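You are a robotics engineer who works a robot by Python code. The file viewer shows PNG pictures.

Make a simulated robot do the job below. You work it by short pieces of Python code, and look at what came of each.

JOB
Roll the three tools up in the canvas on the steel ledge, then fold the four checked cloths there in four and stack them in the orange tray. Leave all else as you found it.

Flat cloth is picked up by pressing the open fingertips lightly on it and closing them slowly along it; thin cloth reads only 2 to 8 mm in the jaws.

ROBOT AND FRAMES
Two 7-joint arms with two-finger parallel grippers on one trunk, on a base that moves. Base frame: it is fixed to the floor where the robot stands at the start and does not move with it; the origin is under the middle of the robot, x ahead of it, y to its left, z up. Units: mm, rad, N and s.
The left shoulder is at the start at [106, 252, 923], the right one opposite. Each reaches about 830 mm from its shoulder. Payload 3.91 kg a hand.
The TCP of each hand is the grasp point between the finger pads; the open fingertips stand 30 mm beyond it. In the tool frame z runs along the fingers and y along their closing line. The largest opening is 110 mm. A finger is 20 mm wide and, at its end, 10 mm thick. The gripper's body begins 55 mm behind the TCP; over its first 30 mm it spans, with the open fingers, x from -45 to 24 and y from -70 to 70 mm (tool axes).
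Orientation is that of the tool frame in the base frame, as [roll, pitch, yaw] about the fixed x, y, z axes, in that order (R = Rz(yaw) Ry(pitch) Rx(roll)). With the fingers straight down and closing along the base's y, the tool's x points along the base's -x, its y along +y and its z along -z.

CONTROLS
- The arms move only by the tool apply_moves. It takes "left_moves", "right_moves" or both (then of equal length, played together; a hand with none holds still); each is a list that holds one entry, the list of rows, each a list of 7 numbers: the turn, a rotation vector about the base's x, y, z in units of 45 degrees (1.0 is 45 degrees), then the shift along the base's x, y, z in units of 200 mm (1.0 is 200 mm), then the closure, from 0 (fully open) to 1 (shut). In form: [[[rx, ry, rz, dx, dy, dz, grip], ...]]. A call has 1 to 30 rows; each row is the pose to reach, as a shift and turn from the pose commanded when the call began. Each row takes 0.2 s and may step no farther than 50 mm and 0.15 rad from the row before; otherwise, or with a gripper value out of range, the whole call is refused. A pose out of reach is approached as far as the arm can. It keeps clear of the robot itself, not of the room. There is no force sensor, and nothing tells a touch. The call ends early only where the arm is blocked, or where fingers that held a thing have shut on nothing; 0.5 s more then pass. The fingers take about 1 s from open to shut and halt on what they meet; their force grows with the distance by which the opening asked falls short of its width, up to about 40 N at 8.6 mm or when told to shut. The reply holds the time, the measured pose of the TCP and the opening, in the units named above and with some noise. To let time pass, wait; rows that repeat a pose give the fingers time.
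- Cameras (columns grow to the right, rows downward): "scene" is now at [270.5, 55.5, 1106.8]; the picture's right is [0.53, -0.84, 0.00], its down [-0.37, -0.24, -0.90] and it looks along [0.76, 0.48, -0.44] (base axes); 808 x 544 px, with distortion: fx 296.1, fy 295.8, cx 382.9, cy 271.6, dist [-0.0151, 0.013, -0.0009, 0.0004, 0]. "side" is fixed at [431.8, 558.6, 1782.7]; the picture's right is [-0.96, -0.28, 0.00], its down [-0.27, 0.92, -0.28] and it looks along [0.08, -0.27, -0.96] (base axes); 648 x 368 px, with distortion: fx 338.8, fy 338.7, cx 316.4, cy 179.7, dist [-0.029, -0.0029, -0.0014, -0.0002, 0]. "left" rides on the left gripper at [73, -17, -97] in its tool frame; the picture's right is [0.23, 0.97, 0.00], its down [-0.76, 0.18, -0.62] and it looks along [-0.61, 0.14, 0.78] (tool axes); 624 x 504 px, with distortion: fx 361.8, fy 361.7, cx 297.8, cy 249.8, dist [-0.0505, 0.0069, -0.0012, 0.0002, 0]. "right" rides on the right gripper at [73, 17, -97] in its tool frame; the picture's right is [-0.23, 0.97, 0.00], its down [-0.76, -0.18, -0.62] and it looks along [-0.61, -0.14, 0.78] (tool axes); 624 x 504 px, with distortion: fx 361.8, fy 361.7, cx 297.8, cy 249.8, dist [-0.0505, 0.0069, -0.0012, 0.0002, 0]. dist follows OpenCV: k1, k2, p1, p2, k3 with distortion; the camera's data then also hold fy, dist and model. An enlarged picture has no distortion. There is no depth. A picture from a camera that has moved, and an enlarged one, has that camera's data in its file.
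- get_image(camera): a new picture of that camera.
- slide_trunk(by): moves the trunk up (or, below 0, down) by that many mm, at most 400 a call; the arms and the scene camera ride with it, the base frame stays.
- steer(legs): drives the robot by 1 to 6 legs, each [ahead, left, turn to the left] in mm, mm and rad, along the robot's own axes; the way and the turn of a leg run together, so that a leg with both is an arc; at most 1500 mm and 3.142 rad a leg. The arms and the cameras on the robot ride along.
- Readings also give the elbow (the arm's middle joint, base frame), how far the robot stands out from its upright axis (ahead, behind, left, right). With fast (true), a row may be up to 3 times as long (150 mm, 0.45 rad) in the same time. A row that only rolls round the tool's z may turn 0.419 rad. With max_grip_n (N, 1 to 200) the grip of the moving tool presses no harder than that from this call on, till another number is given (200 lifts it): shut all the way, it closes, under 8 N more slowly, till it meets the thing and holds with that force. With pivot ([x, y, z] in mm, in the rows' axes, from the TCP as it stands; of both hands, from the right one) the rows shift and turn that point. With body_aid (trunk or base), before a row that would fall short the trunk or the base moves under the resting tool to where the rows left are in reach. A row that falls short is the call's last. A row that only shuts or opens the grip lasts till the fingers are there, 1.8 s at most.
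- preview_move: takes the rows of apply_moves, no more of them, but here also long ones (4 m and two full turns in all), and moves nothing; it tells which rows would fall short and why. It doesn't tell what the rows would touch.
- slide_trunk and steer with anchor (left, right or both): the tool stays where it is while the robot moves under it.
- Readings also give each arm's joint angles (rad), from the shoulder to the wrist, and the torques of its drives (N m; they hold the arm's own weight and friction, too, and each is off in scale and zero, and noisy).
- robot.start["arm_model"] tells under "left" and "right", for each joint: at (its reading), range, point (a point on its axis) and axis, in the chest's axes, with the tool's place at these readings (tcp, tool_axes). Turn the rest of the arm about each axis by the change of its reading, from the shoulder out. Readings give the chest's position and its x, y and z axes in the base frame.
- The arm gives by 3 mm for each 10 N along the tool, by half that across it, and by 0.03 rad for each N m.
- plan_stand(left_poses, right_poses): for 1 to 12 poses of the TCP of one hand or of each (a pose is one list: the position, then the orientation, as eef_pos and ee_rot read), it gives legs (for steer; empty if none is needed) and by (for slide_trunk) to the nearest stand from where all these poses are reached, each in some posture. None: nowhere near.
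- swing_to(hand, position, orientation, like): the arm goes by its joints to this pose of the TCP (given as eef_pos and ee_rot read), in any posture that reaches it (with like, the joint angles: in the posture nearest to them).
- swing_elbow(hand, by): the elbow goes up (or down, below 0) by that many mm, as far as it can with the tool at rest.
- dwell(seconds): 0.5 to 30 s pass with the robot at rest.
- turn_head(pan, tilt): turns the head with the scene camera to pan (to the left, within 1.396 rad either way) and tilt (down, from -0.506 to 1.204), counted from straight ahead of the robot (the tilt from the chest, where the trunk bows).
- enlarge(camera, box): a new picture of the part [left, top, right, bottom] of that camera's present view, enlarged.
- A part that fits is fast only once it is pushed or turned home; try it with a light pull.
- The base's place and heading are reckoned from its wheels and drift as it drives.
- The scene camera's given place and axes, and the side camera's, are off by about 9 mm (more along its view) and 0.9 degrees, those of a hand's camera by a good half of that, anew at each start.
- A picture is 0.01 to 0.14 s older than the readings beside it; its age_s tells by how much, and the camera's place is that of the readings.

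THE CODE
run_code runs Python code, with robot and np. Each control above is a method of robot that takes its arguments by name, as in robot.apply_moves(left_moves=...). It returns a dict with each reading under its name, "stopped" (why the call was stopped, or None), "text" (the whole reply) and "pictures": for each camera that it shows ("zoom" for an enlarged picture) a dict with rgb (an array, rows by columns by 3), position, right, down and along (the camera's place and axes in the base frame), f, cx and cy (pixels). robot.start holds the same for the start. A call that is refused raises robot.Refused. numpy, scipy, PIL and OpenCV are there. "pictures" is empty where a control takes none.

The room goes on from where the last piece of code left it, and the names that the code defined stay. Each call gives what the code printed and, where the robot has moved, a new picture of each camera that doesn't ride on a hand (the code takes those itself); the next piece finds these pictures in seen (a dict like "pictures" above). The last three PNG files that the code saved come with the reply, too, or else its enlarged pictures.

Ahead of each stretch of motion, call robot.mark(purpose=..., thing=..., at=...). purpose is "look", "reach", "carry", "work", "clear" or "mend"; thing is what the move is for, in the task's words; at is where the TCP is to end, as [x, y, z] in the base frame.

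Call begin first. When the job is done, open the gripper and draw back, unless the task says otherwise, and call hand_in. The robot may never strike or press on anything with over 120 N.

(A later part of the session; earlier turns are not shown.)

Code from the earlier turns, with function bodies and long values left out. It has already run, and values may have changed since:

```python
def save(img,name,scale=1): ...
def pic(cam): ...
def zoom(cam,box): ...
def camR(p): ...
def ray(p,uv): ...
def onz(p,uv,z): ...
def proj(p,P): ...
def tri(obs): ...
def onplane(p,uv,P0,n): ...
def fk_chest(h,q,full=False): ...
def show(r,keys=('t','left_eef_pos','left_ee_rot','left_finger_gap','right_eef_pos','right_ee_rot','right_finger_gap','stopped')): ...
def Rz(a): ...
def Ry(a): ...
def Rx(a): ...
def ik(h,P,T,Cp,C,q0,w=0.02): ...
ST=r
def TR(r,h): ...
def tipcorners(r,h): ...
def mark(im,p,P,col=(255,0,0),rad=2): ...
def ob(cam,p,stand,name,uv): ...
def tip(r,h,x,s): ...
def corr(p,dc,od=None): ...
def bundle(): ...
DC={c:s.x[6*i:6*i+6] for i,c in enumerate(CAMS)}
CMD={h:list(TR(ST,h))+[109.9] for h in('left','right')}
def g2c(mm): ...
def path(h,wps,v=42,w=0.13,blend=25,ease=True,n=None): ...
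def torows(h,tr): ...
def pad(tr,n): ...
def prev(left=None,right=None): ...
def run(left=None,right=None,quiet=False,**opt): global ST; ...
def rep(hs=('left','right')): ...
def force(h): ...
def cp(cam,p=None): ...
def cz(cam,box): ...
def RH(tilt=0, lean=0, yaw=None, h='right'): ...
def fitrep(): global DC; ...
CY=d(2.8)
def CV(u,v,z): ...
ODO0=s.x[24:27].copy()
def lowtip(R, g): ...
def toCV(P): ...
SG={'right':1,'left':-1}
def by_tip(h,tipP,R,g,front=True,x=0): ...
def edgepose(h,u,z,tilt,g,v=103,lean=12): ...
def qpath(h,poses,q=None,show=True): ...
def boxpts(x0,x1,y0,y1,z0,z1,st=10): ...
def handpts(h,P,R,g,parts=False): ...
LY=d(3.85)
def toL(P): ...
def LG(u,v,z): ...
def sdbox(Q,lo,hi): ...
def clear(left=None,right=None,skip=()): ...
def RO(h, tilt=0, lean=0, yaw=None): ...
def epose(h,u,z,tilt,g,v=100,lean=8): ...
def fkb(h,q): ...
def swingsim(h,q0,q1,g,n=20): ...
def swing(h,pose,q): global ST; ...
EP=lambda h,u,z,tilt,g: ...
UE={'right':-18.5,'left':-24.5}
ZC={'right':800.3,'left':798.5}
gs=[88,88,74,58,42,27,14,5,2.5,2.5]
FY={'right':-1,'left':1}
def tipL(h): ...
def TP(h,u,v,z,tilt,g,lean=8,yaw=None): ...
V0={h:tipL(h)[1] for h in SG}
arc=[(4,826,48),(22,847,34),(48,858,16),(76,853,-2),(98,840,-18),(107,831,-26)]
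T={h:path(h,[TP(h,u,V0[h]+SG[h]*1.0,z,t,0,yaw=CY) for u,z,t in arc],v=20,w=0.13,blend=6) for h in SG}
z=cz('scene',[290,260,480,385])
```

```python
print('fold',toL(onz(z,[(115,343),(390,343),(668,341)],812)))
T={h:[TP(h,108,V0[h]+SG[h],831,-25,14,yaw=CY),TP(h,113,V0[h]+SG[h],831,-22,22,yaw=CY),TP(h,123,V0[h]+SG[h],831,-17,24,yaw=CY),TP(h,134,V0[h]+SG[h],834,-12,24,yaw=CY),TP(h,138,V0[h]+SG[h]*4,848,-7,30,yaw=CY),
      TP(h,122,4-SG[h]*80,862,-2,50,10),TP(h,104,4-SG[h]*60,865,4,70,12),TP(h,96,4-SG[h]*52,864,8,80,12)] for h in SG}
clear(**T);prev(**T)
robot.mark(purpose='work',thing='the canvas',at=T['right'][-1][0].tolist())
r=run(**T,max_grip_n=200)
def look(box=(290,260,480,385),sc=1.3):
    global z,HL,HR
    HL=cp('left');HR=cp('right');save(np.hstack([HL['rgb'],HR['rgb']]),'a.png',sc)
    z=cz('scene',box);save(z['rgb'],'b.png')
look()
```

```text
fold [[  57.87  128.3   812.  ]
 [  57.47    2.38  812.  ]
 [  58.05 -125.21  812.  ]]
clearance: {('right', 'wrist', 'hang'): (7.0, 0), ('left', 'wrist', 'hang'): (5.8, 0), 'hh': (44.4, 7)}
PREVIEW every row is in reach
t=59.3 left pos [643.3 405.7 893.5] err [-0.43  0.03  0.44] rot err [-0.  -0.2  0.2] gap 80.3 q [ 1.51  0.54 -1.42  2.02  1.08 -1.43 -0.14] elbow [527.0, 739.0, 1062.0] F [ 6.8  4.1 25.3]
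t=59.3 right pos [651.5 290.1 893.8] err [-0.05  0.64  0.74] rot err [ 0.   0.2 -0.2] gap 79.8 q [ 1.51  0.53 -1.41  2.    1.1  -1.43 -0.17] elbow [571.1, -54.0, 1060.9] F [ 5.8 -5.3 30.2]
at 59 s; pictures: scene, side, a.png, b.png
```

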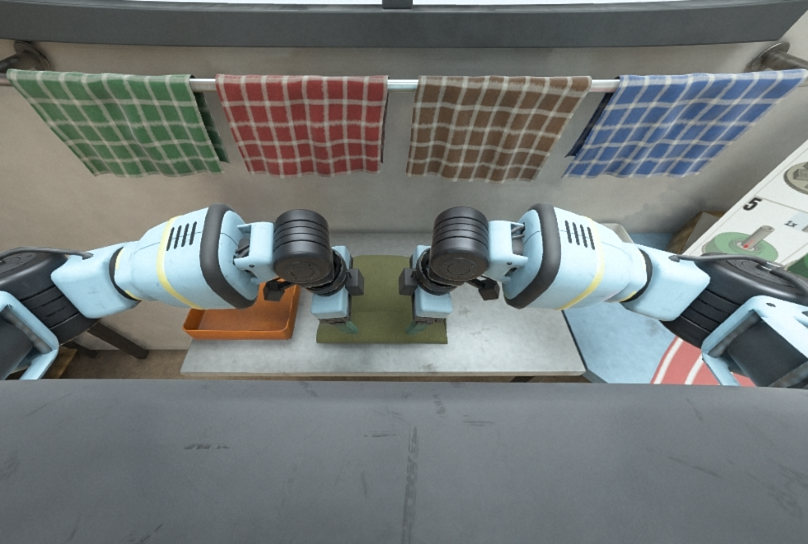

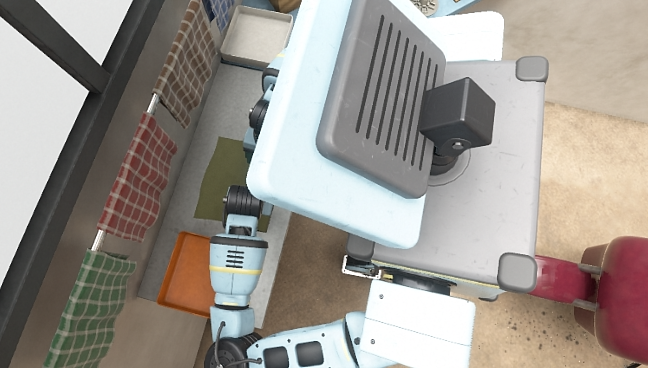

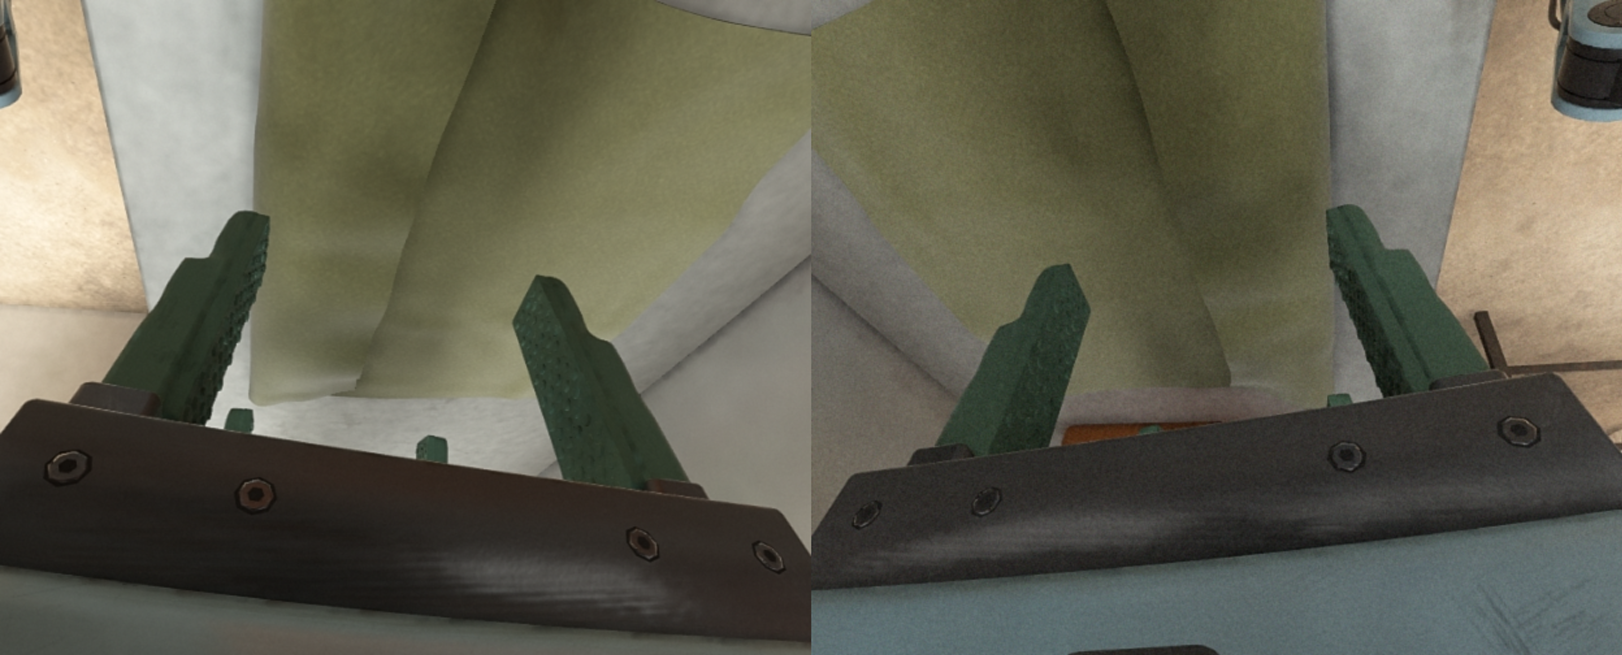

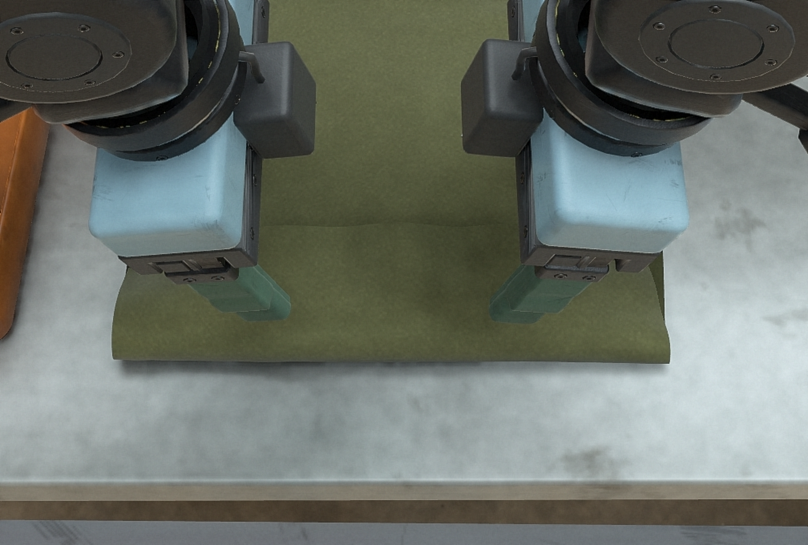

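```python
def curve_tri(pA,uvsA,pB,lineB,zs=np.arange(797,850,0.5)):
    # for points in A on a curve, find the height at which they project on polyline lineB in B
    lb=np.array(lineB,float);dense=np.vstack([np.linspace(a,b,60) for a,b in zip(lb,lb[1:])]);out=[]
    for uv in uvsA:
        P=np.vstack([onz(pA,uv,zz) for zz in zs]);q=proj(pB,P)
        dd=np.linalg.norm(q[:,None]-dense[None],axis=2).min(1);i=dd.argmin();out.append([*toL(P[i])[0],dd[i]])
    return np.array(out)
eL=np.array([(493,0),(465,90),(428,180),(405,250),(384,320),(358,385)])/1.3
eR=(np.array([(1107,0),(1138,90),(1165,190),(1195,270),(1222,345),(1232,385)])-[811.2,0])/1.3
es=[(270,224),(330,226),(390,223),(450,225),(510,225)]
print(curve_tri(z,es,HL,eL));print(curve_tri(z,es,HR,eR))
print('fold',toL(onz(z,[(113,358),(390,360),(669,361)],812)))
for zz in(805,815,825): print(zz,toL(onz(HL,eL,zz)).round(0).tolist(),toL(onz(HR,eR,zz)).round(0).tolist())
```

```text
[[101.56  57.4  844.5    0.23]
 [106.22  30.39 834.     0.28]
 [107.18   2.31 835.     0.17]
 [109.89 -26.13 828.     0.14]
 [108.16 -54.24 831.     0.11]]
[[109.29  58.9  830.5    0.09]
 [109.52  30.71 828.     0.19]
 [108.01   2.3  833.5    0.16]
 [112.09 -26.35 824.     0.14]
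 [113.39 -55.28 821.5    0.33]]
fold [[  50.62  128.57  812.  ]
 [  49.26    2.43  812.  ]
 [  48.37 -124.6   812.  ]]
805 [[115.0, 117.0, 805.0], [117.0, 89.0, 805.0], [115.0, 51.0, 805.0], [116.0, 13.0, 805.0], [119.0, -39.0, 805.0], [118.0, -108.0, 805.0]] [[117.0, -110.0, 805.0], [117.0, -81.0, 805.0], [119.0, -38.0, 805.0], [118.0, 10.0, 805.0], [117.0, 74.0, 805.0], [119.0, 121.0, 805.0]]
815 [[112.0, 119.0, 815.0], [113.0, 93.0, 815.0], [112.0, 58.0, 815.0], [113.0, 22.0, 815.0], [115.0, -26.0, 815.0], [114.0, -91.0, 815.0]] [[114.0, -112.0, 815.0], [114.0, -85.0, 815.0], [116.0, -45.0, 815.0], [115.0, 1.0, 815.0], [113.0, 61.0, 815.0], [115.0, 104.0, 815.0]]
825 [[108.0, 121.0, 825.0], [110.0, 97.0, 825.0], [108.0, 64.0, 825.0], [109.0, 31.0, 825.0], [111.0, -14.0, 825.0], [110.0, -74.0, 825.0]] [[111.0, -115.0, 825.0], [110.0, -89.0, 825.0], [113.0, -51.0, 825.0], [111.0, -9.0, 825.0], [110.0, 48.0, 825.0], [112.0, 88.0, 825.0]]
at 59 s; pictures: none, as the robot has not moved
```

```python
ZT={'right':798.3,'left':796.5}   # bare ledge in each arm's own reckoning
def FP(h,which,u,v,zlow,tilt,g,lean=12,yaw=None):
    """pose with the pad's tip edge of the 'rear'/'front'/'mid' finger at (u,v); zlow = height of that finger's lowest corner above the ledge"""
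    R=RO(h,tilt,lean,yaw);s={'front':1,'rear':-1,'mid':0}[which]*FY[h]
    P=LG(u,v,0)-R@np.array([0,s*g/2,30])
    ys=(s*g/2,s*(g/2+10)) if s else (-g/2-10,g/2+10)
    low=min((P+R@np.array([x,y,30]))[2] for x in(-10,10) for y in ys)
    return (P+[0,0,ZT[h]+zlow-low],R,g)
VC=3;VH={h:VC-SG[h]*46 for h in SG}
T={h:path(h,[FP(h,'rear',42,VH[h],25,4,90),FP(h,'rear',44,VH[h],1.5,2,90)],v=22,blend=6) for h in SG}
clear(**T)
robot.mark(purpose='work',thing='the canvas',at=T['right'][-1][0].tolist())
T2={h:[FP(h,'rear',u,VH[h],zz,2,90) for u,zz in[(50,1.5),(55,4),(59,8),(63,11),(67,13)]] for h in SG}
r=run(**{h:T[h]+T2[h] for h in SG})
look()
```

```text
clearance: {('right', 'fing', 'ledge'): (2.8, 3), ('left', 'fing', 'ledge'): (1.0, 4), 'hh': (32.5, 4)}
t=61.6 left pos [663.2 400.  842.9] err [0.01 0.04 0.08] rot err [0.1 0.1 0.1] gap 90.5 q [ 1.46  0.48 -1.45  1.8   1.15 -1.35 -0.27] elbow [528.9, 720.0, 1043.9] F [ 6.2  4.6 25.7]
t=61.6 right pos [670.1 295.9 845.4] err [-0.1   0.18  0.78] rot err [-0.1 -0.3 -0. ] gap 88.7 q [ 1.46  0.48 -1.44  1.8   1.16 -1.36 -0.3 ] elbow [571.0, -37.1, 1044.0] F [ 5.2 -4.1 32. ]
at 62 s; pictures: scene, side, a.png, b.png
```

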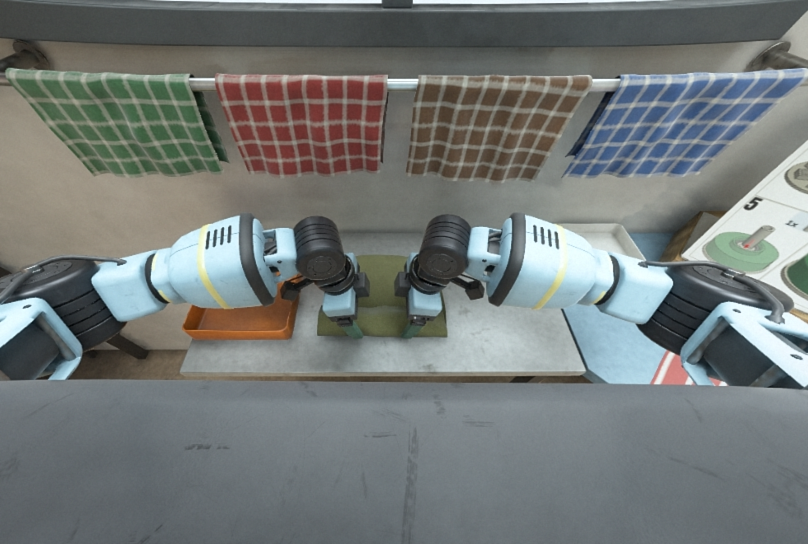

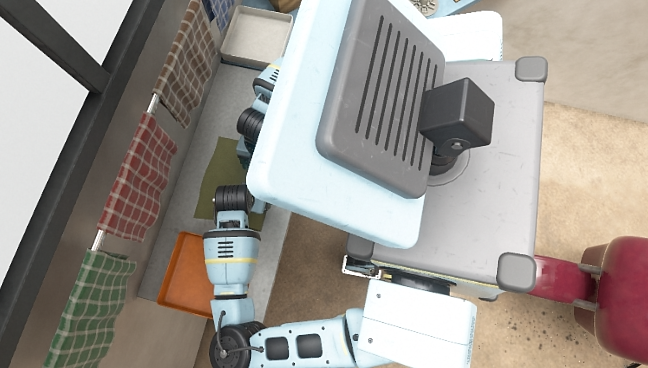

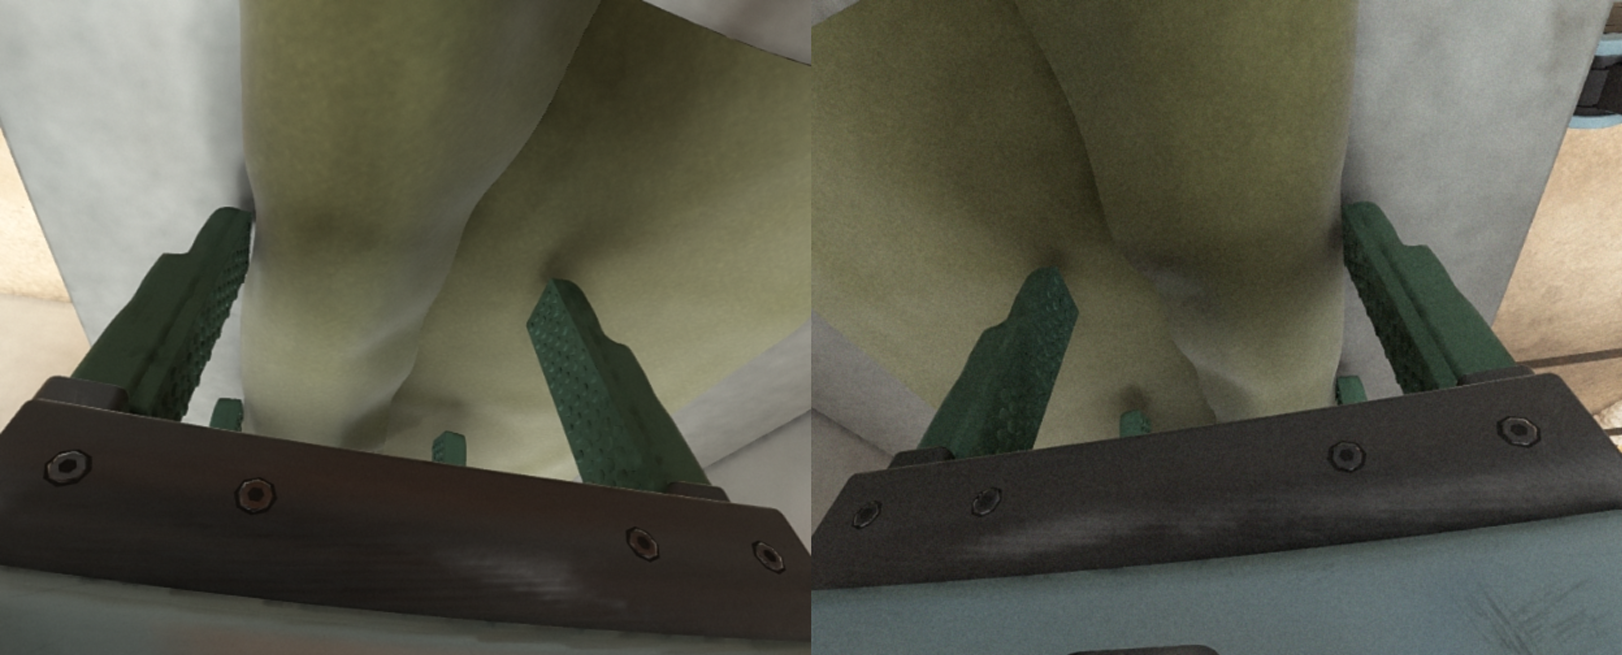

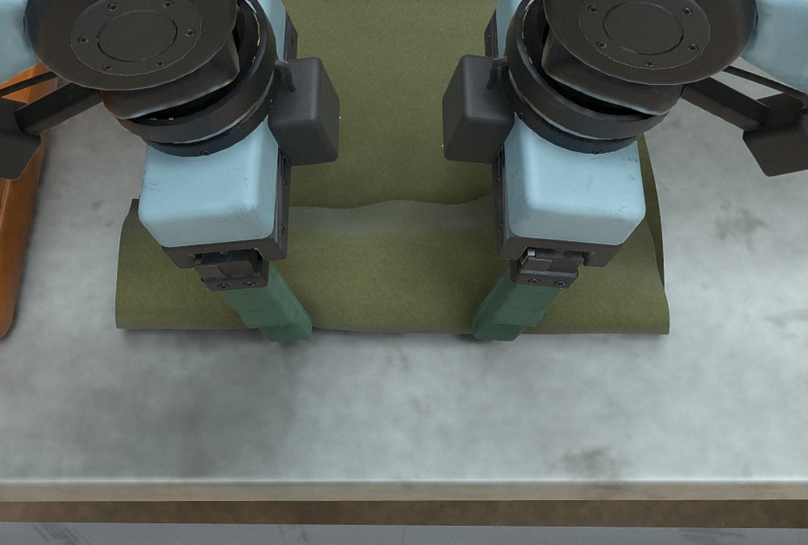

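```python
seq=[(64,10,88),(63,5,80),(63,3,70),(63.5,3,61),(64,3,54),(64.5,3,49),(65,3,47)]
T={h:[FP(h,'rear',u,VH[h],zz,2,g) for u,zz,g in seq] for h in SG}
T={h:[(p[0],p[1],g) for p,g in zip(T[h],[90]+[s_[2] for s_ in seq[:-1]])] for h in SG}
r=run(**T,quiet=True)
r=run(**{h:[(CMD[h][0],CMD[h][1],0.)] for h in SG},max_grip_n=18)
look()
```

```text
t=65.0 left pos [639.  398.5 833.2] err [-0.76  0.11  1.13] rot err [ 0.1 -0.  -0.3] gap 38.3 q [ 1.43  0.5  -1.47  1.87  1.1  -1.35 -0.22] elbow [521.0, 726.1, 1036.0] F [ 8.   5.6 23.1]
t=65.0 right pos [646.9 294.  835.1] err [ 0.13 -0.15  1.23] rot err [ 0.  -0.3 -0.1] gap 41.8 q [ 1.43  0.5  -1.46  1.87  1.11 -1.35 -0.24] elbow [562.9, -44.0, 1036.1] F [ 3.3 -3.9 27.7]
at 65 s; pictures: scene, side, a.png, b.png
```

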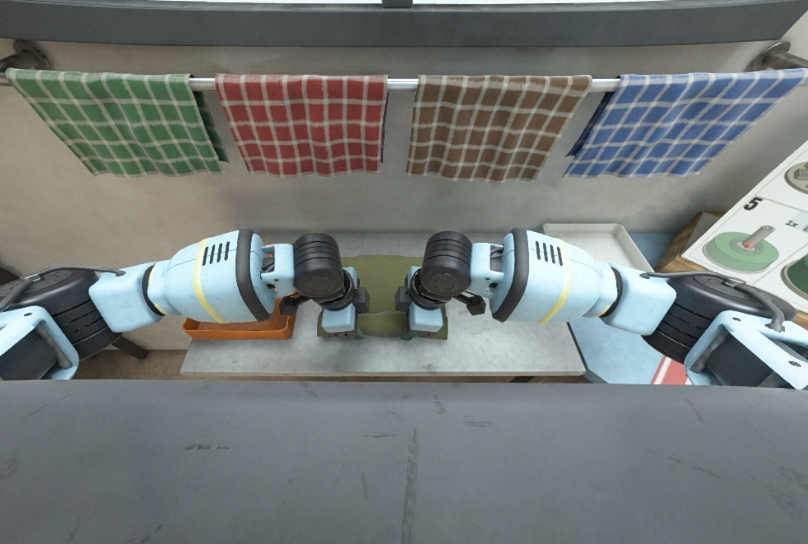

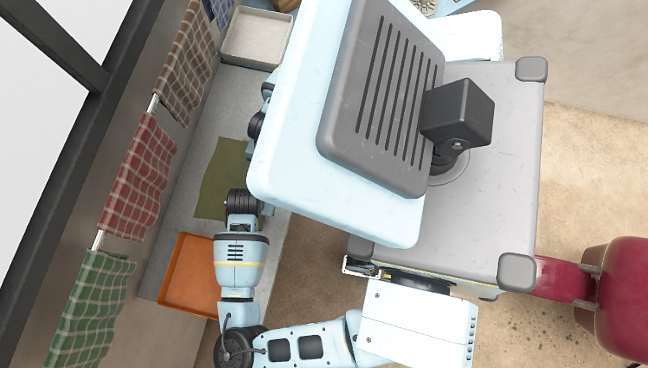

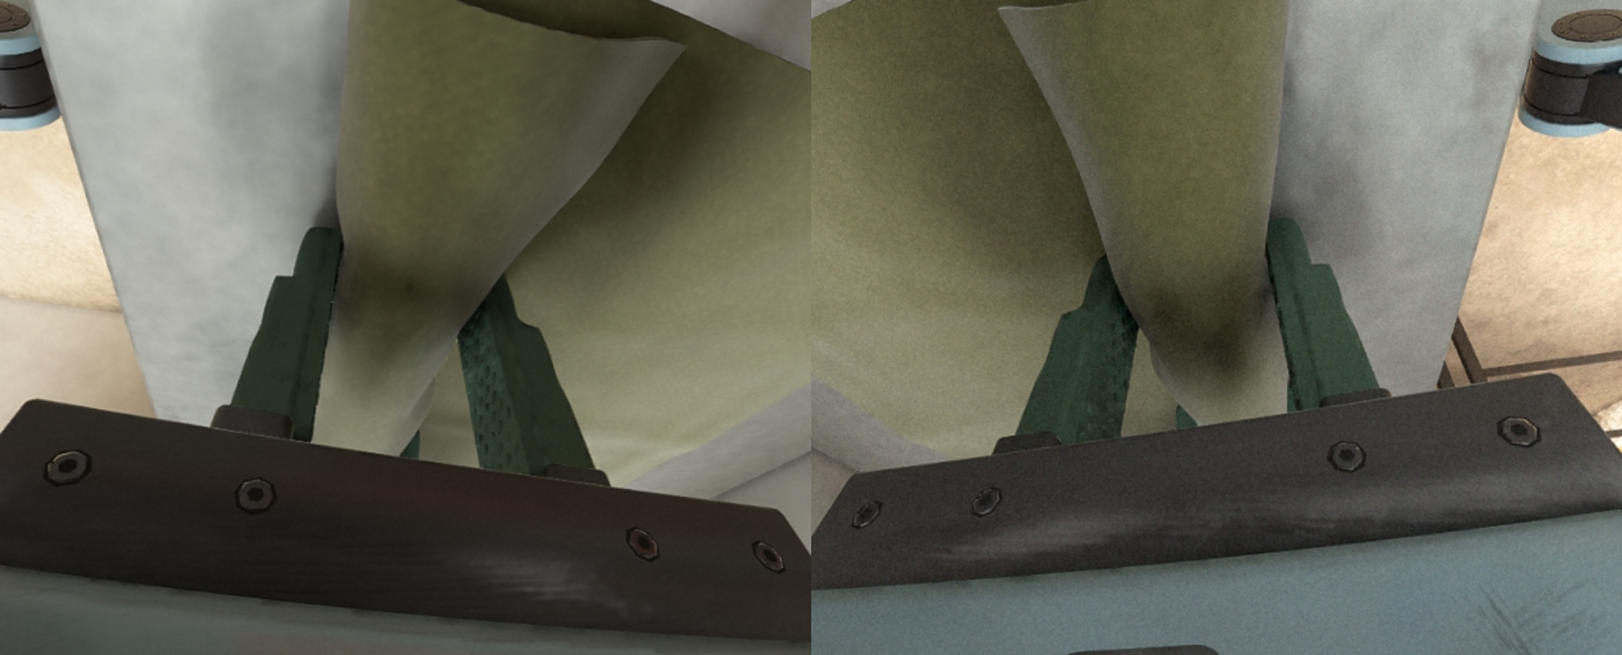

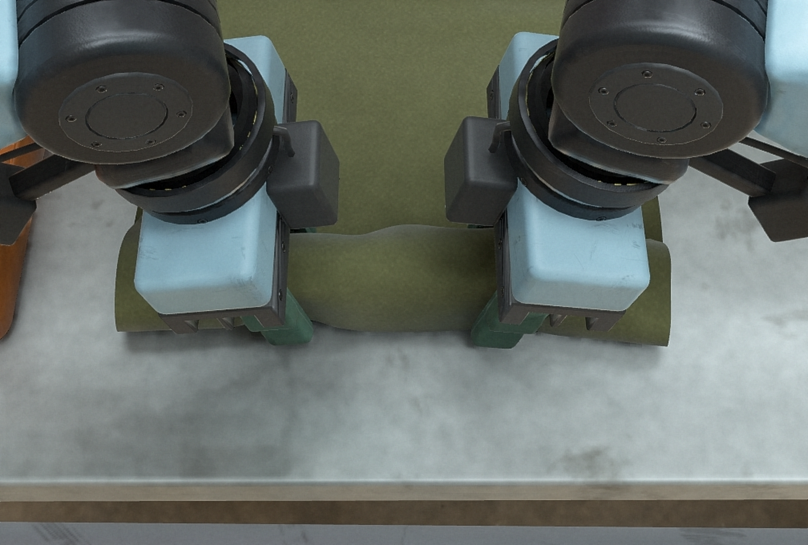

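```python
print('far edge',toL(onz(seen and corr(seen['scene'],DC['scene']),[(383,255)],799)))
mv=Rz(LY)@np.array([-33,0,0])
T={h:[(CMD[h][0]+mv*t+[0,0,k],CMD[h][1],0.) for t,k in[(0.15,2),(0.5,2.5),(0.85,2),(1,1)]] for h in SG}
robot.mark(purpose='work',thing='the canvas',at=T['right'][-1][0].tolist())
r=run(**T)
r=run(**{h:[(CMD[h][0],CMD[h][1],56.)] for h in SG},max_grip_n=200,quiet=True)
T={h:path(h,[FP(h,'mid',57,VH[h]-SG[h]*4,52,2,56),FP(h,'mid',125,VC-SG[h]*85,50,2,40,15),FP(h,'mid',195,VC-SG[h]*98,20,1,30,17),FP(h,'mid',214,VC-SG[h]*98,10,0,30,17)],v=38,blend=14) for h in SG}
clear(**T);prev(**T)
robot.mark(purpose='reach',thing='the far edge of the canvas',at=T['right'][-1][0].tolist())
r=run(**T)
look((290,235,480,385))
```

```text
far edge [[281.31  -1.28 799.  ]]
t=66.2 left pos [606.5 396.3 833.9] err [-0.33  0.13  0.83] rot err [ 0.2 -0.  -0.5] gap 37.7 q [ 1.41  0.52 -1.48  1.98  1.06 -1.38 -0.13] elbow [513.7, 732.1, 1030.1] F [ 5.5  7.7 24.1]
t=66.2 right pos [614.8 291.7 835.9] err [ 0.96 -0.23  1.03] rot err [ 0.   0.1 -0.3] gap 41.5 q [ 1.4   0.53 -1.47  1.98  1.07 -1.38 -0.16] elbow [557.1, -52.0, 1030.1] F [ 3.9 -4.3 27.3]
clearance: {('right', 'fing', 'ledge'): (11.3, 7), ('right', 'wrist', 'hang'): (-4.4, 7), ('left', 'fing', 'ledge'): (9.5, 7), ('left', 'wrist', 'hang'): (-4.4, 7), 'hh': (35.5, 0)}
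PREVIEW every row is in reach
t=69.6 left pos [762.4 461.4 838.5] err [0.05 0.11 0.39] rot err [-0.1  0.  -0.1] gap 29.9 q [ 1.48  0.49 -1.35  1.4   1.36 -1.27 -0.71] elbow [532.0, 724.0, 1052.9] F [ 2.7  6.1 28.2]
t=69.6 right pos [776.7 248.8 840.4] err [0.02 0.57 0.49] rot err [ 0. -0. -0.] gap 29.6 q [ 1.5   0.48 -1.36  1.38  1.38 -1.27 -0.74] elbow [575.9, -35.9, 1056.0] F [ 5.7 -2.8 32. ]
at 70 s; pictures: scene, side, a.png, b.png
```

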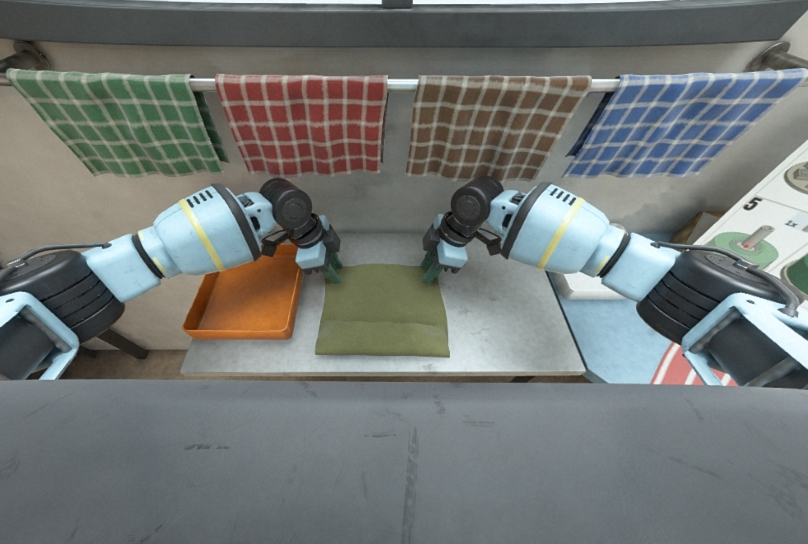

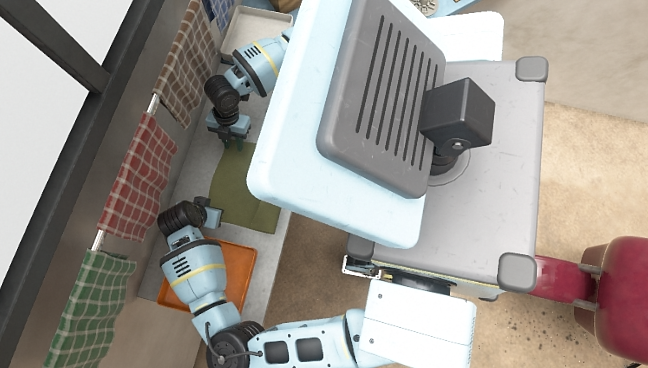

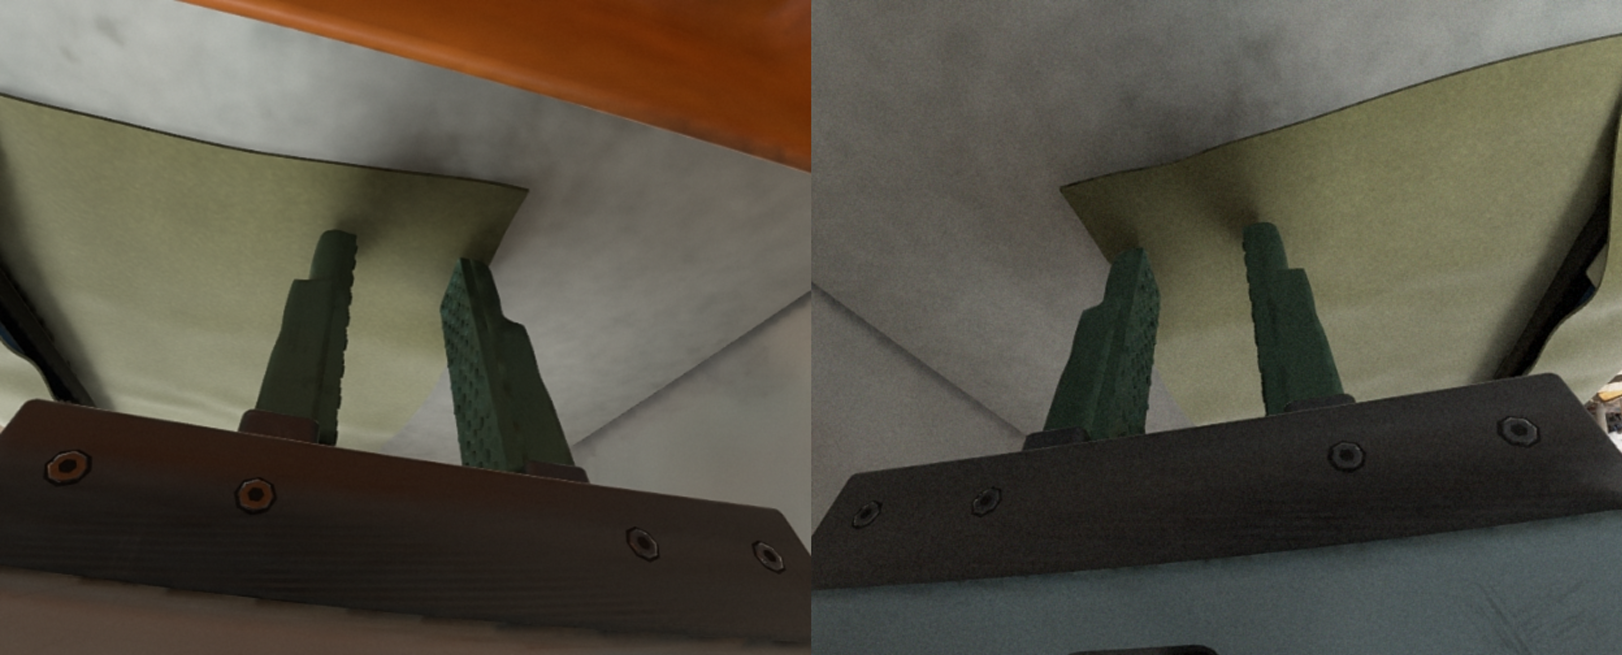

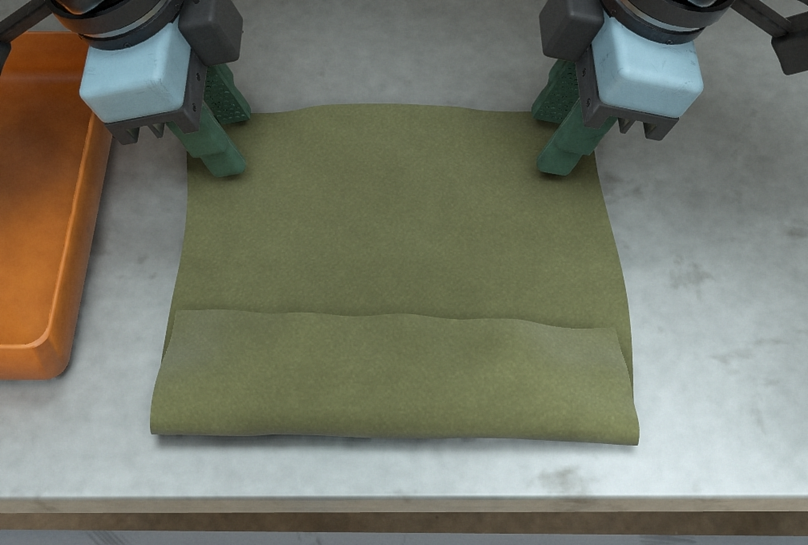

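```python
print('far L',toL(onz(HL,np.array([(529,189),(492,260)])/1.3,798.5)),'far R',toL(onz(HR,(np.array([(1060,186),(1110,258)])-[811.2,0])/1.3,800.3)))
print('far scene',toL(onz(z,[(255,113),(390,103),(525,112)],799)))
print('rear',toL(onz(z,[(151,432),(390,436),(638,443)],812)))
for zz in(805,820): print('flap edge',toL(onz(z,[(177,310),(280,313),(390,314),(500,319),(615,328)],zz)))
a=cz('left',[0,120,200,340]);b=cz('right',[424,80,624,320]);save(np.hstack([a['rgb'],b['rgb']]),'a.png',1.3)
c=corr(zoom('side',[195,170,300,250]),DC['side'],ODO0);save(c['rgb'],'b.png',1.5)
```

```text
far L [[241.59 133.23 798.5 ]
 [243.46 104.02 798.5 ]] far R [[ 247.41 -127.89  800.3 ]
 [ 244.78  -95.75  800.3 ]]
far scene [[247.25  91.36 799.  ]
 [255.33   3.3  799.  ]
 [247.67 -84.89 799.  ]]
rear [[  27.89  127.85  812.  ]
 [  25.33    3.49  812.  ]
 [  21.16 -124.92  812.  ]]
flap edge [[ 101.84  124.14  805.  ]
 [  99.78   65.68  805.  ]
 [  98.96    3.44  805.  ]
 [  95.66  -58.62  805.  ]
 [  89.89 -122.84  805.  ]]
flap edge [[  94.14  120.82  820.  ]
 [  92.14   63.95  820.  ]
 [  91.35    3.41  820.  ]
 [  88.13  -56.94  820.  ]
 [  82.52 -119.4   820.  ]]
at 70 s; pictures: a.png, b.png
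```

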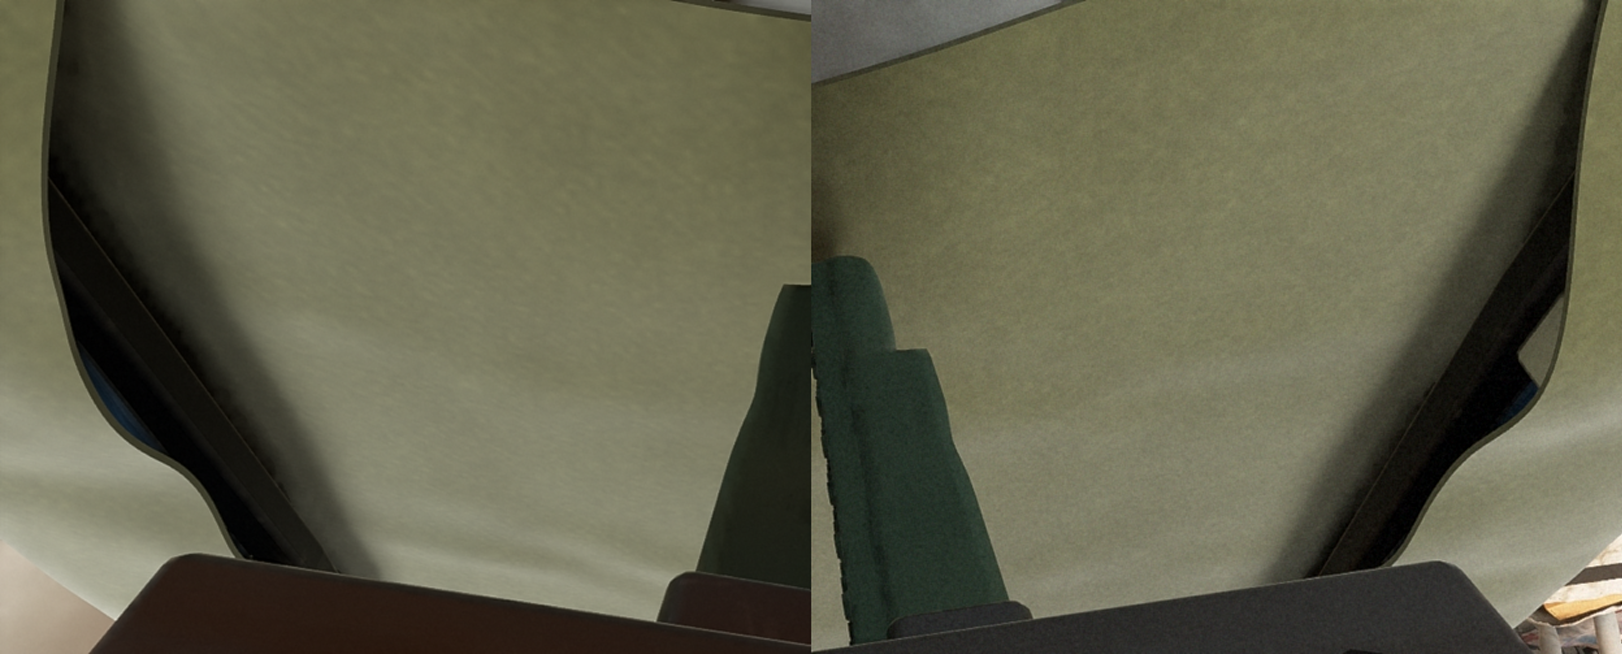

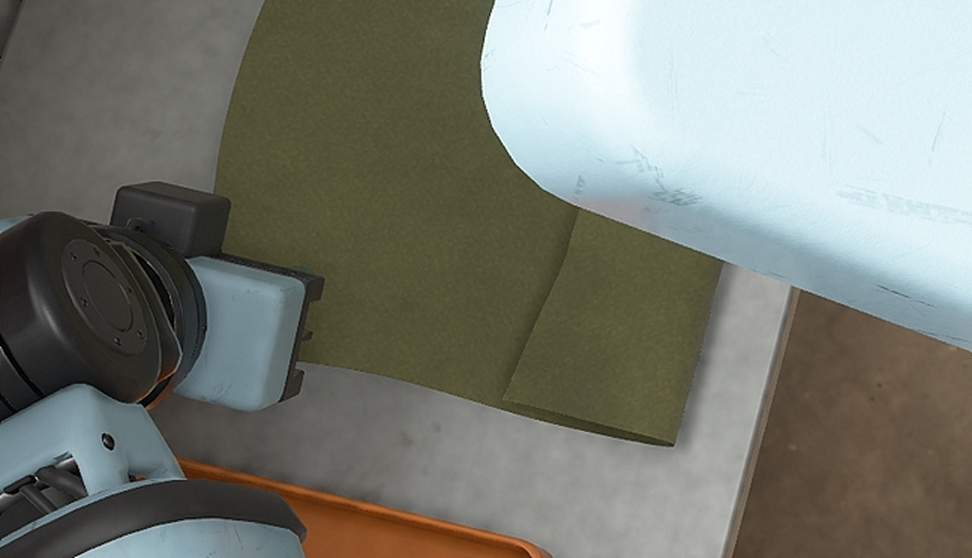

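```python
UF={'left':235,'right':237};VP={h:VC-SG[h]*98 for h in SG}
T={h:[FP(h,'front',UF[h]-3,VP[h],6,0,28,17),FP(h,'front',UF[h],VP[h],2,0,28,17),FP(h,'front',UF[h],VP[h],-0.3,0,28,17)] for h in SG}
robot.mark(purpose='reach',thing='the far edge of the canvas',at=T['right'][-1][0].tolist())
r=run(**T)
gs=[24,18,12,6,4,4]
T={h:[FP(h,'rear',UF[h]-28,VP[h],-0.3,0,g,17) for g in gs] for h in SG}
T={h:[(p[0],p[1],g) for p,g in zip(T[h],[24,18,12,6,0,0])] for h in SG}
robot.mark(purpose='work',thing='the far edge of the canvas',at=T['right'][-1][0].tolist())
r=run(**T)
look((290,235,480,385))
```

```text
t=70.8 left pos [769.4 461.8 832.7] err [0.07 0.04 4.89] rot err [-0.3  0.1  0. ] gap 27.0 q [ 1.48  0.47 -1.34  1.35  1.37 -1.26 -0.74] elbow [534.0, 717.0, 1050.9] F [ 7.3  3.9 16.9]
t=70.8 right pos [785.  249.1 830.3] err [-0.66  0.26  0.69] rot err [ 0.  -0.1 -0. ] gap 26.4 q [ 1.49  0.45 -1.35  1.32  1.38 -1.26 -0.78] elbow [577.9, -28.1, 1051.9] F [ 5.9 -3.2 29.4]
t=72.1 left pos [759.  460.8 832.6] err [ 1.64 -0.16  4.79] rot err [-0.4 -0.5  0.1] gap 8.4 q [ 1.47  0.49 -1.34  1.42  1.35 -1.25 -0.7 ] elbow [528.9, 725.1, 1049.1] F [ 3.9  5.4 16.9]
t=72.1 right pos [773.8 248.1 830.4] err [0.11 0.07 0.79] rot err [ 0.1 -0.1 -0.1] gap 1.7 q [ 1.48  0.48 -1.36  1.38  1.37 -1.26 -0.74] elbow [573.8, -35.8, 1051.0] F [ 6.5 -2.2 26.4]
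at 72 s; pictures: scene, side, a.png, b.png
```

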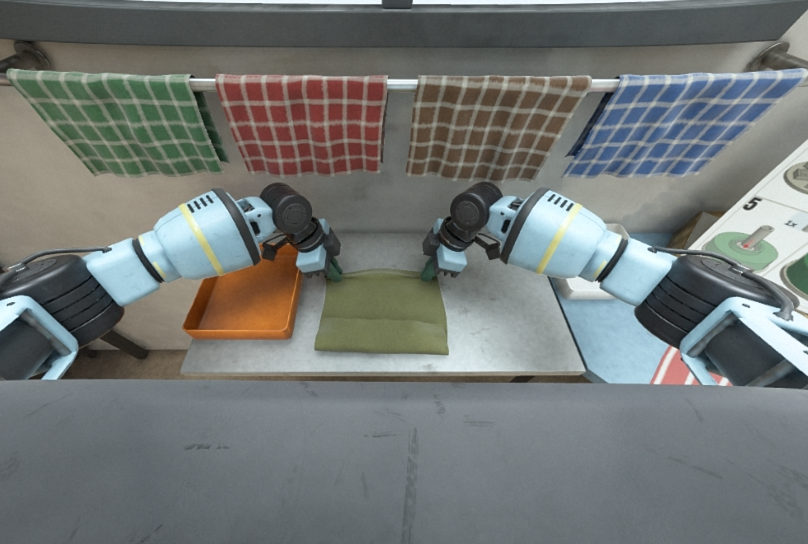

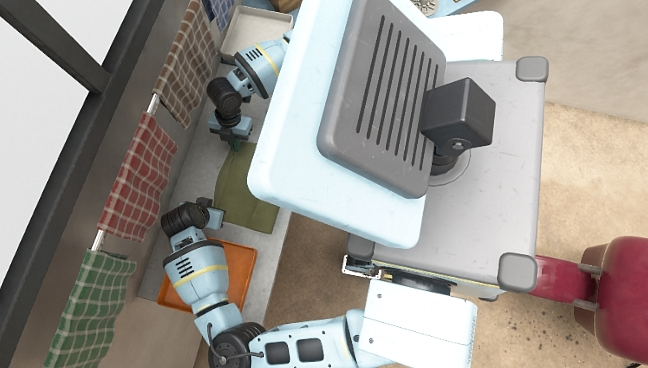

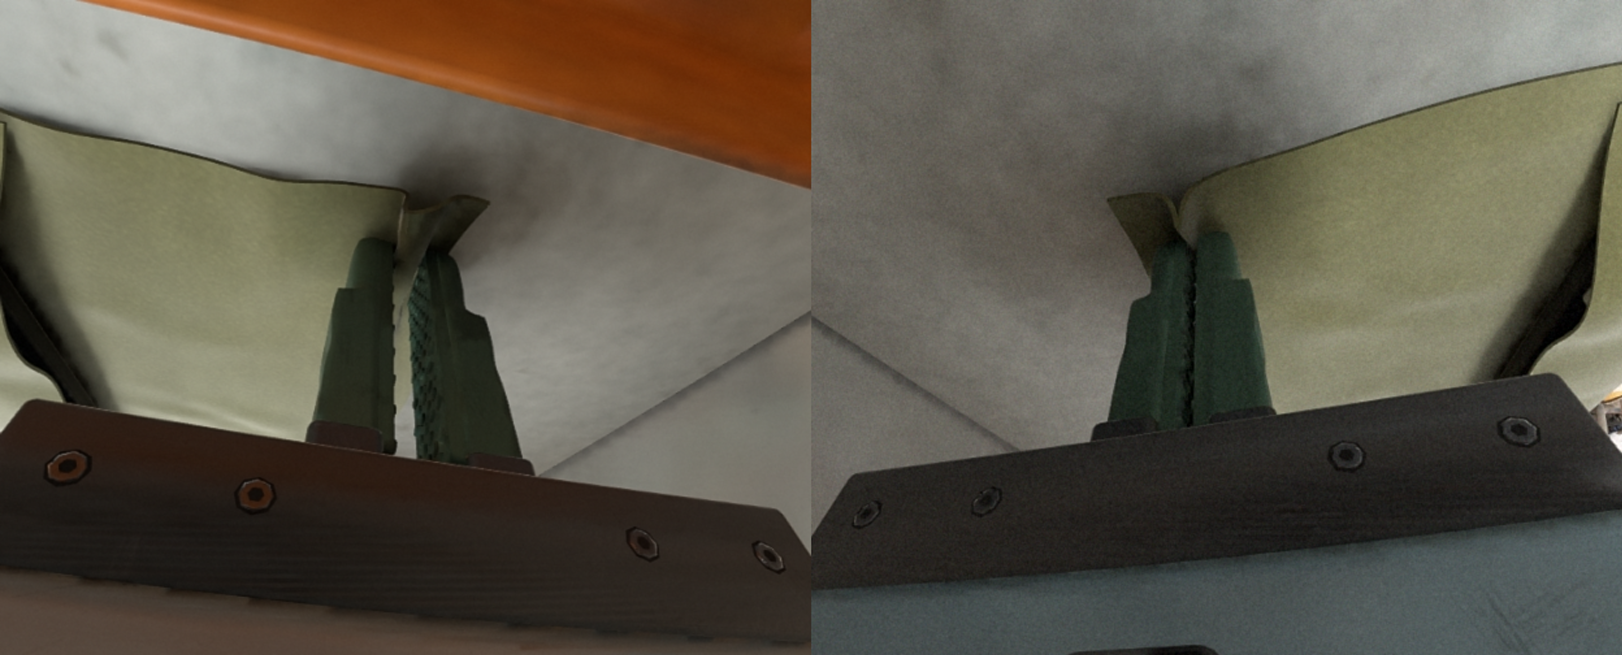

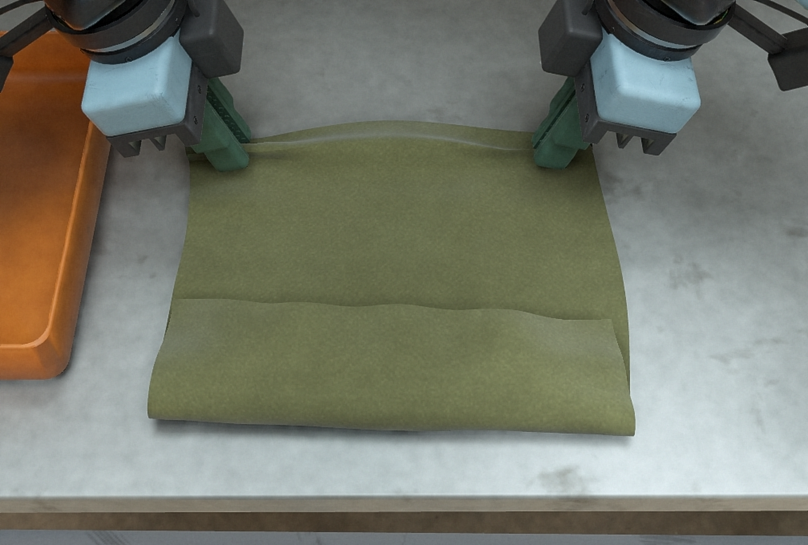

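```python
r=run(left=[(CMD['left'][0]+[0,0,4],CMD['left'][1],0.)]*2)
print({h:tipL(h) for h in SG})
arc=[(203,815,4),(168,842,16),(112,858,29),(58,858,38),(24,844,45),(10,827,48)]
T={h:path(h,[TP(h,u,VP[h]+SG[h]*0.5,zz,t,0,17) for u,zz,t in arc],v=22,w=0.13,blend=6) for h in SG}
print(len(T['left']));clear(**T);prev(**T)
if ST['left_finger_gap']<5:
    robot.mark(purpose='work',thing='the canvas',at=T['right'][-1][0].tolist())
    r=run(**T)
look((290,260,480,385))
```

```text
t=72.7 left pos [757.3 460.9 832.8] err [-0.06 -0.06  0.99] rot err [-0.2 -0.3  0.2] gap 8.4 q [ 1.47  0.5  -1.34  1.42  1.35 -1.26 -0.7 ] elbow [528.1, 725.9, 1048.7] F [ 5.9  4.3 23.2]
{'right': array([211.  , -95.  , 800.92]), 'left': array([209.  , 101.  , 803.12])}
13
clearance: {('right', 'fing', 'ledge'): (10.1, 0), ('right', 'wrist', 'hang'): (11.2, 0), ('left', 'fing', 'ledge'): (12.1, 0), ('left', 'wrist', 'hang'): (14.1, 0), 'hh': (153.2, 12)}
PREVIEW every row is in reach
at 73 s; pictures: scene, side, a.png, b.png
```

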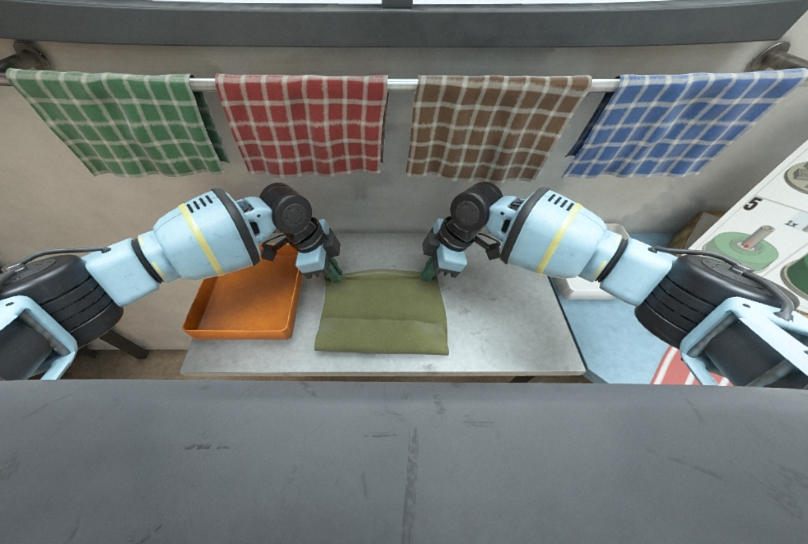

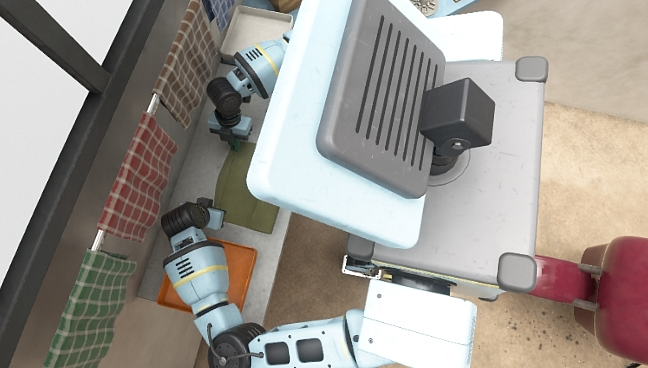

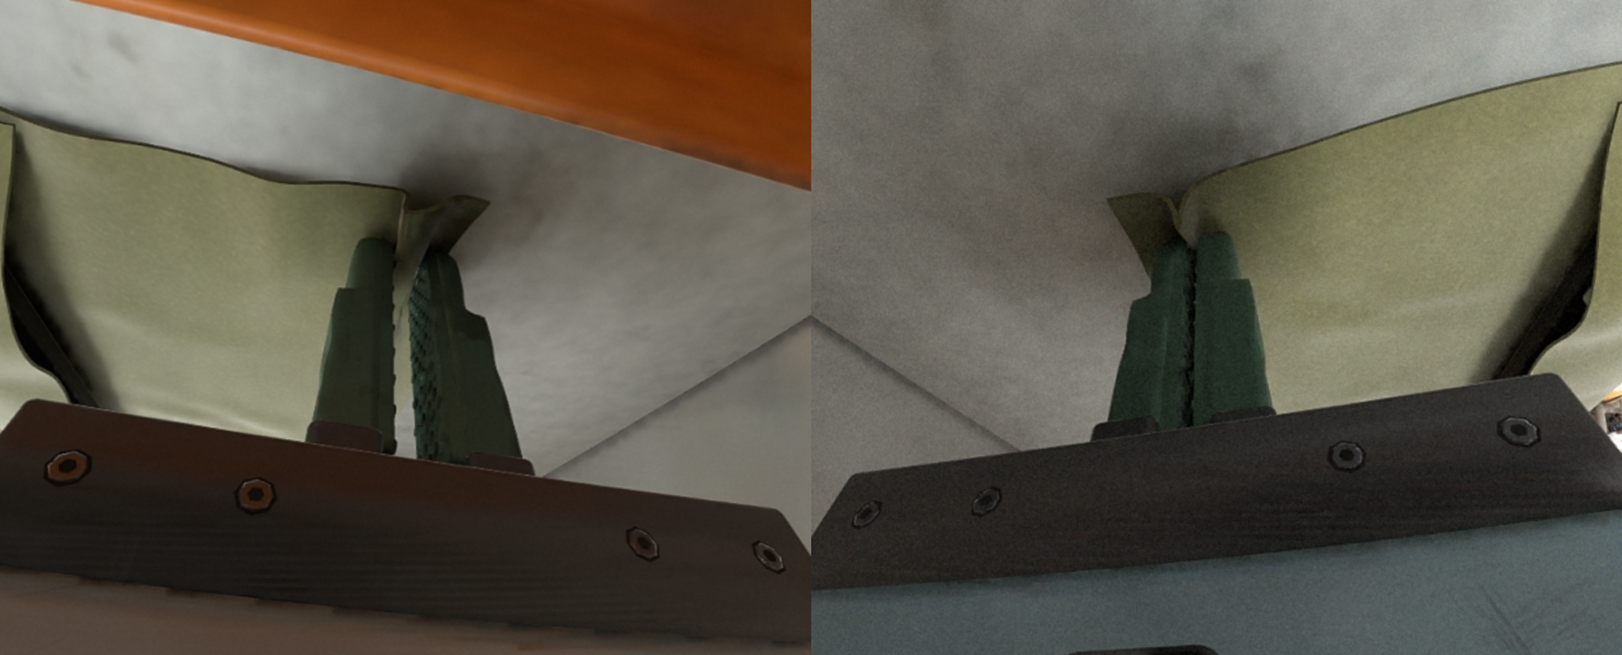

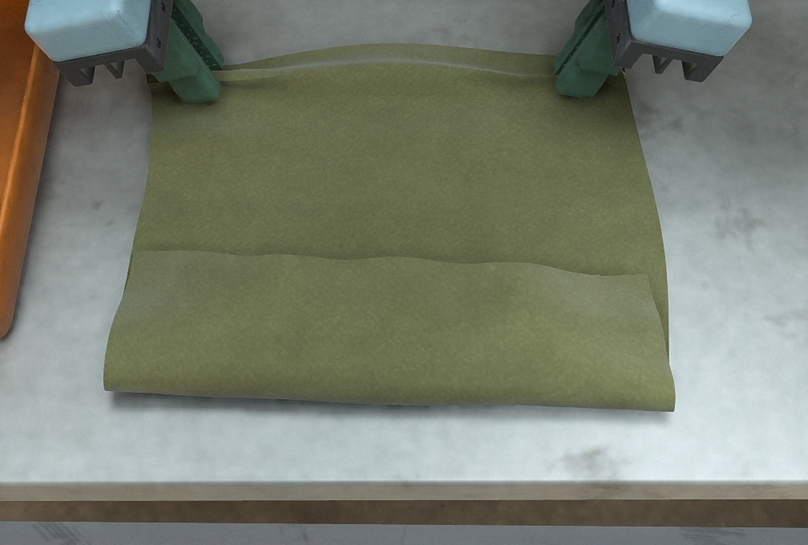

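```python
robot.mark(purpose='work',thing='the canvas',at=T['right'][-1][0].tolist())
r=run(**T)
look((290,260,480,385))
c=corr(zoom('side',[195,170,300,250]),DC['side'],ODO0);save(c['rgb'],'c.png',1.3)
```

```text
t=75.7 left pos [537.1 445.8 846.9] err [-0.47  0.14  0.7 ] rot err [ 0.3 -0.1 -0.1] gap 8.4 q [ 1.04  0.78 -1.69  2.46 -0.28 -1.41  0.06] elbow [405.1, 799.9, 980.9] F [-2.2 13.5 21.8]
t=75.7 right pos [551.6 233.6 846.8] err [-0.24 -0.    0.6 ] rot err [-0.  -0.1 -0.2] gap 1.7 q [ 1.03  0.81 -1.67  2.46 -0.26 -1.36  0.04] elbow [450.9, -137.1, 984.2] F [ 1.6 -9.6 22.5]
at 76 s; pictures: scene, side, a.png, b.png, c.png
```

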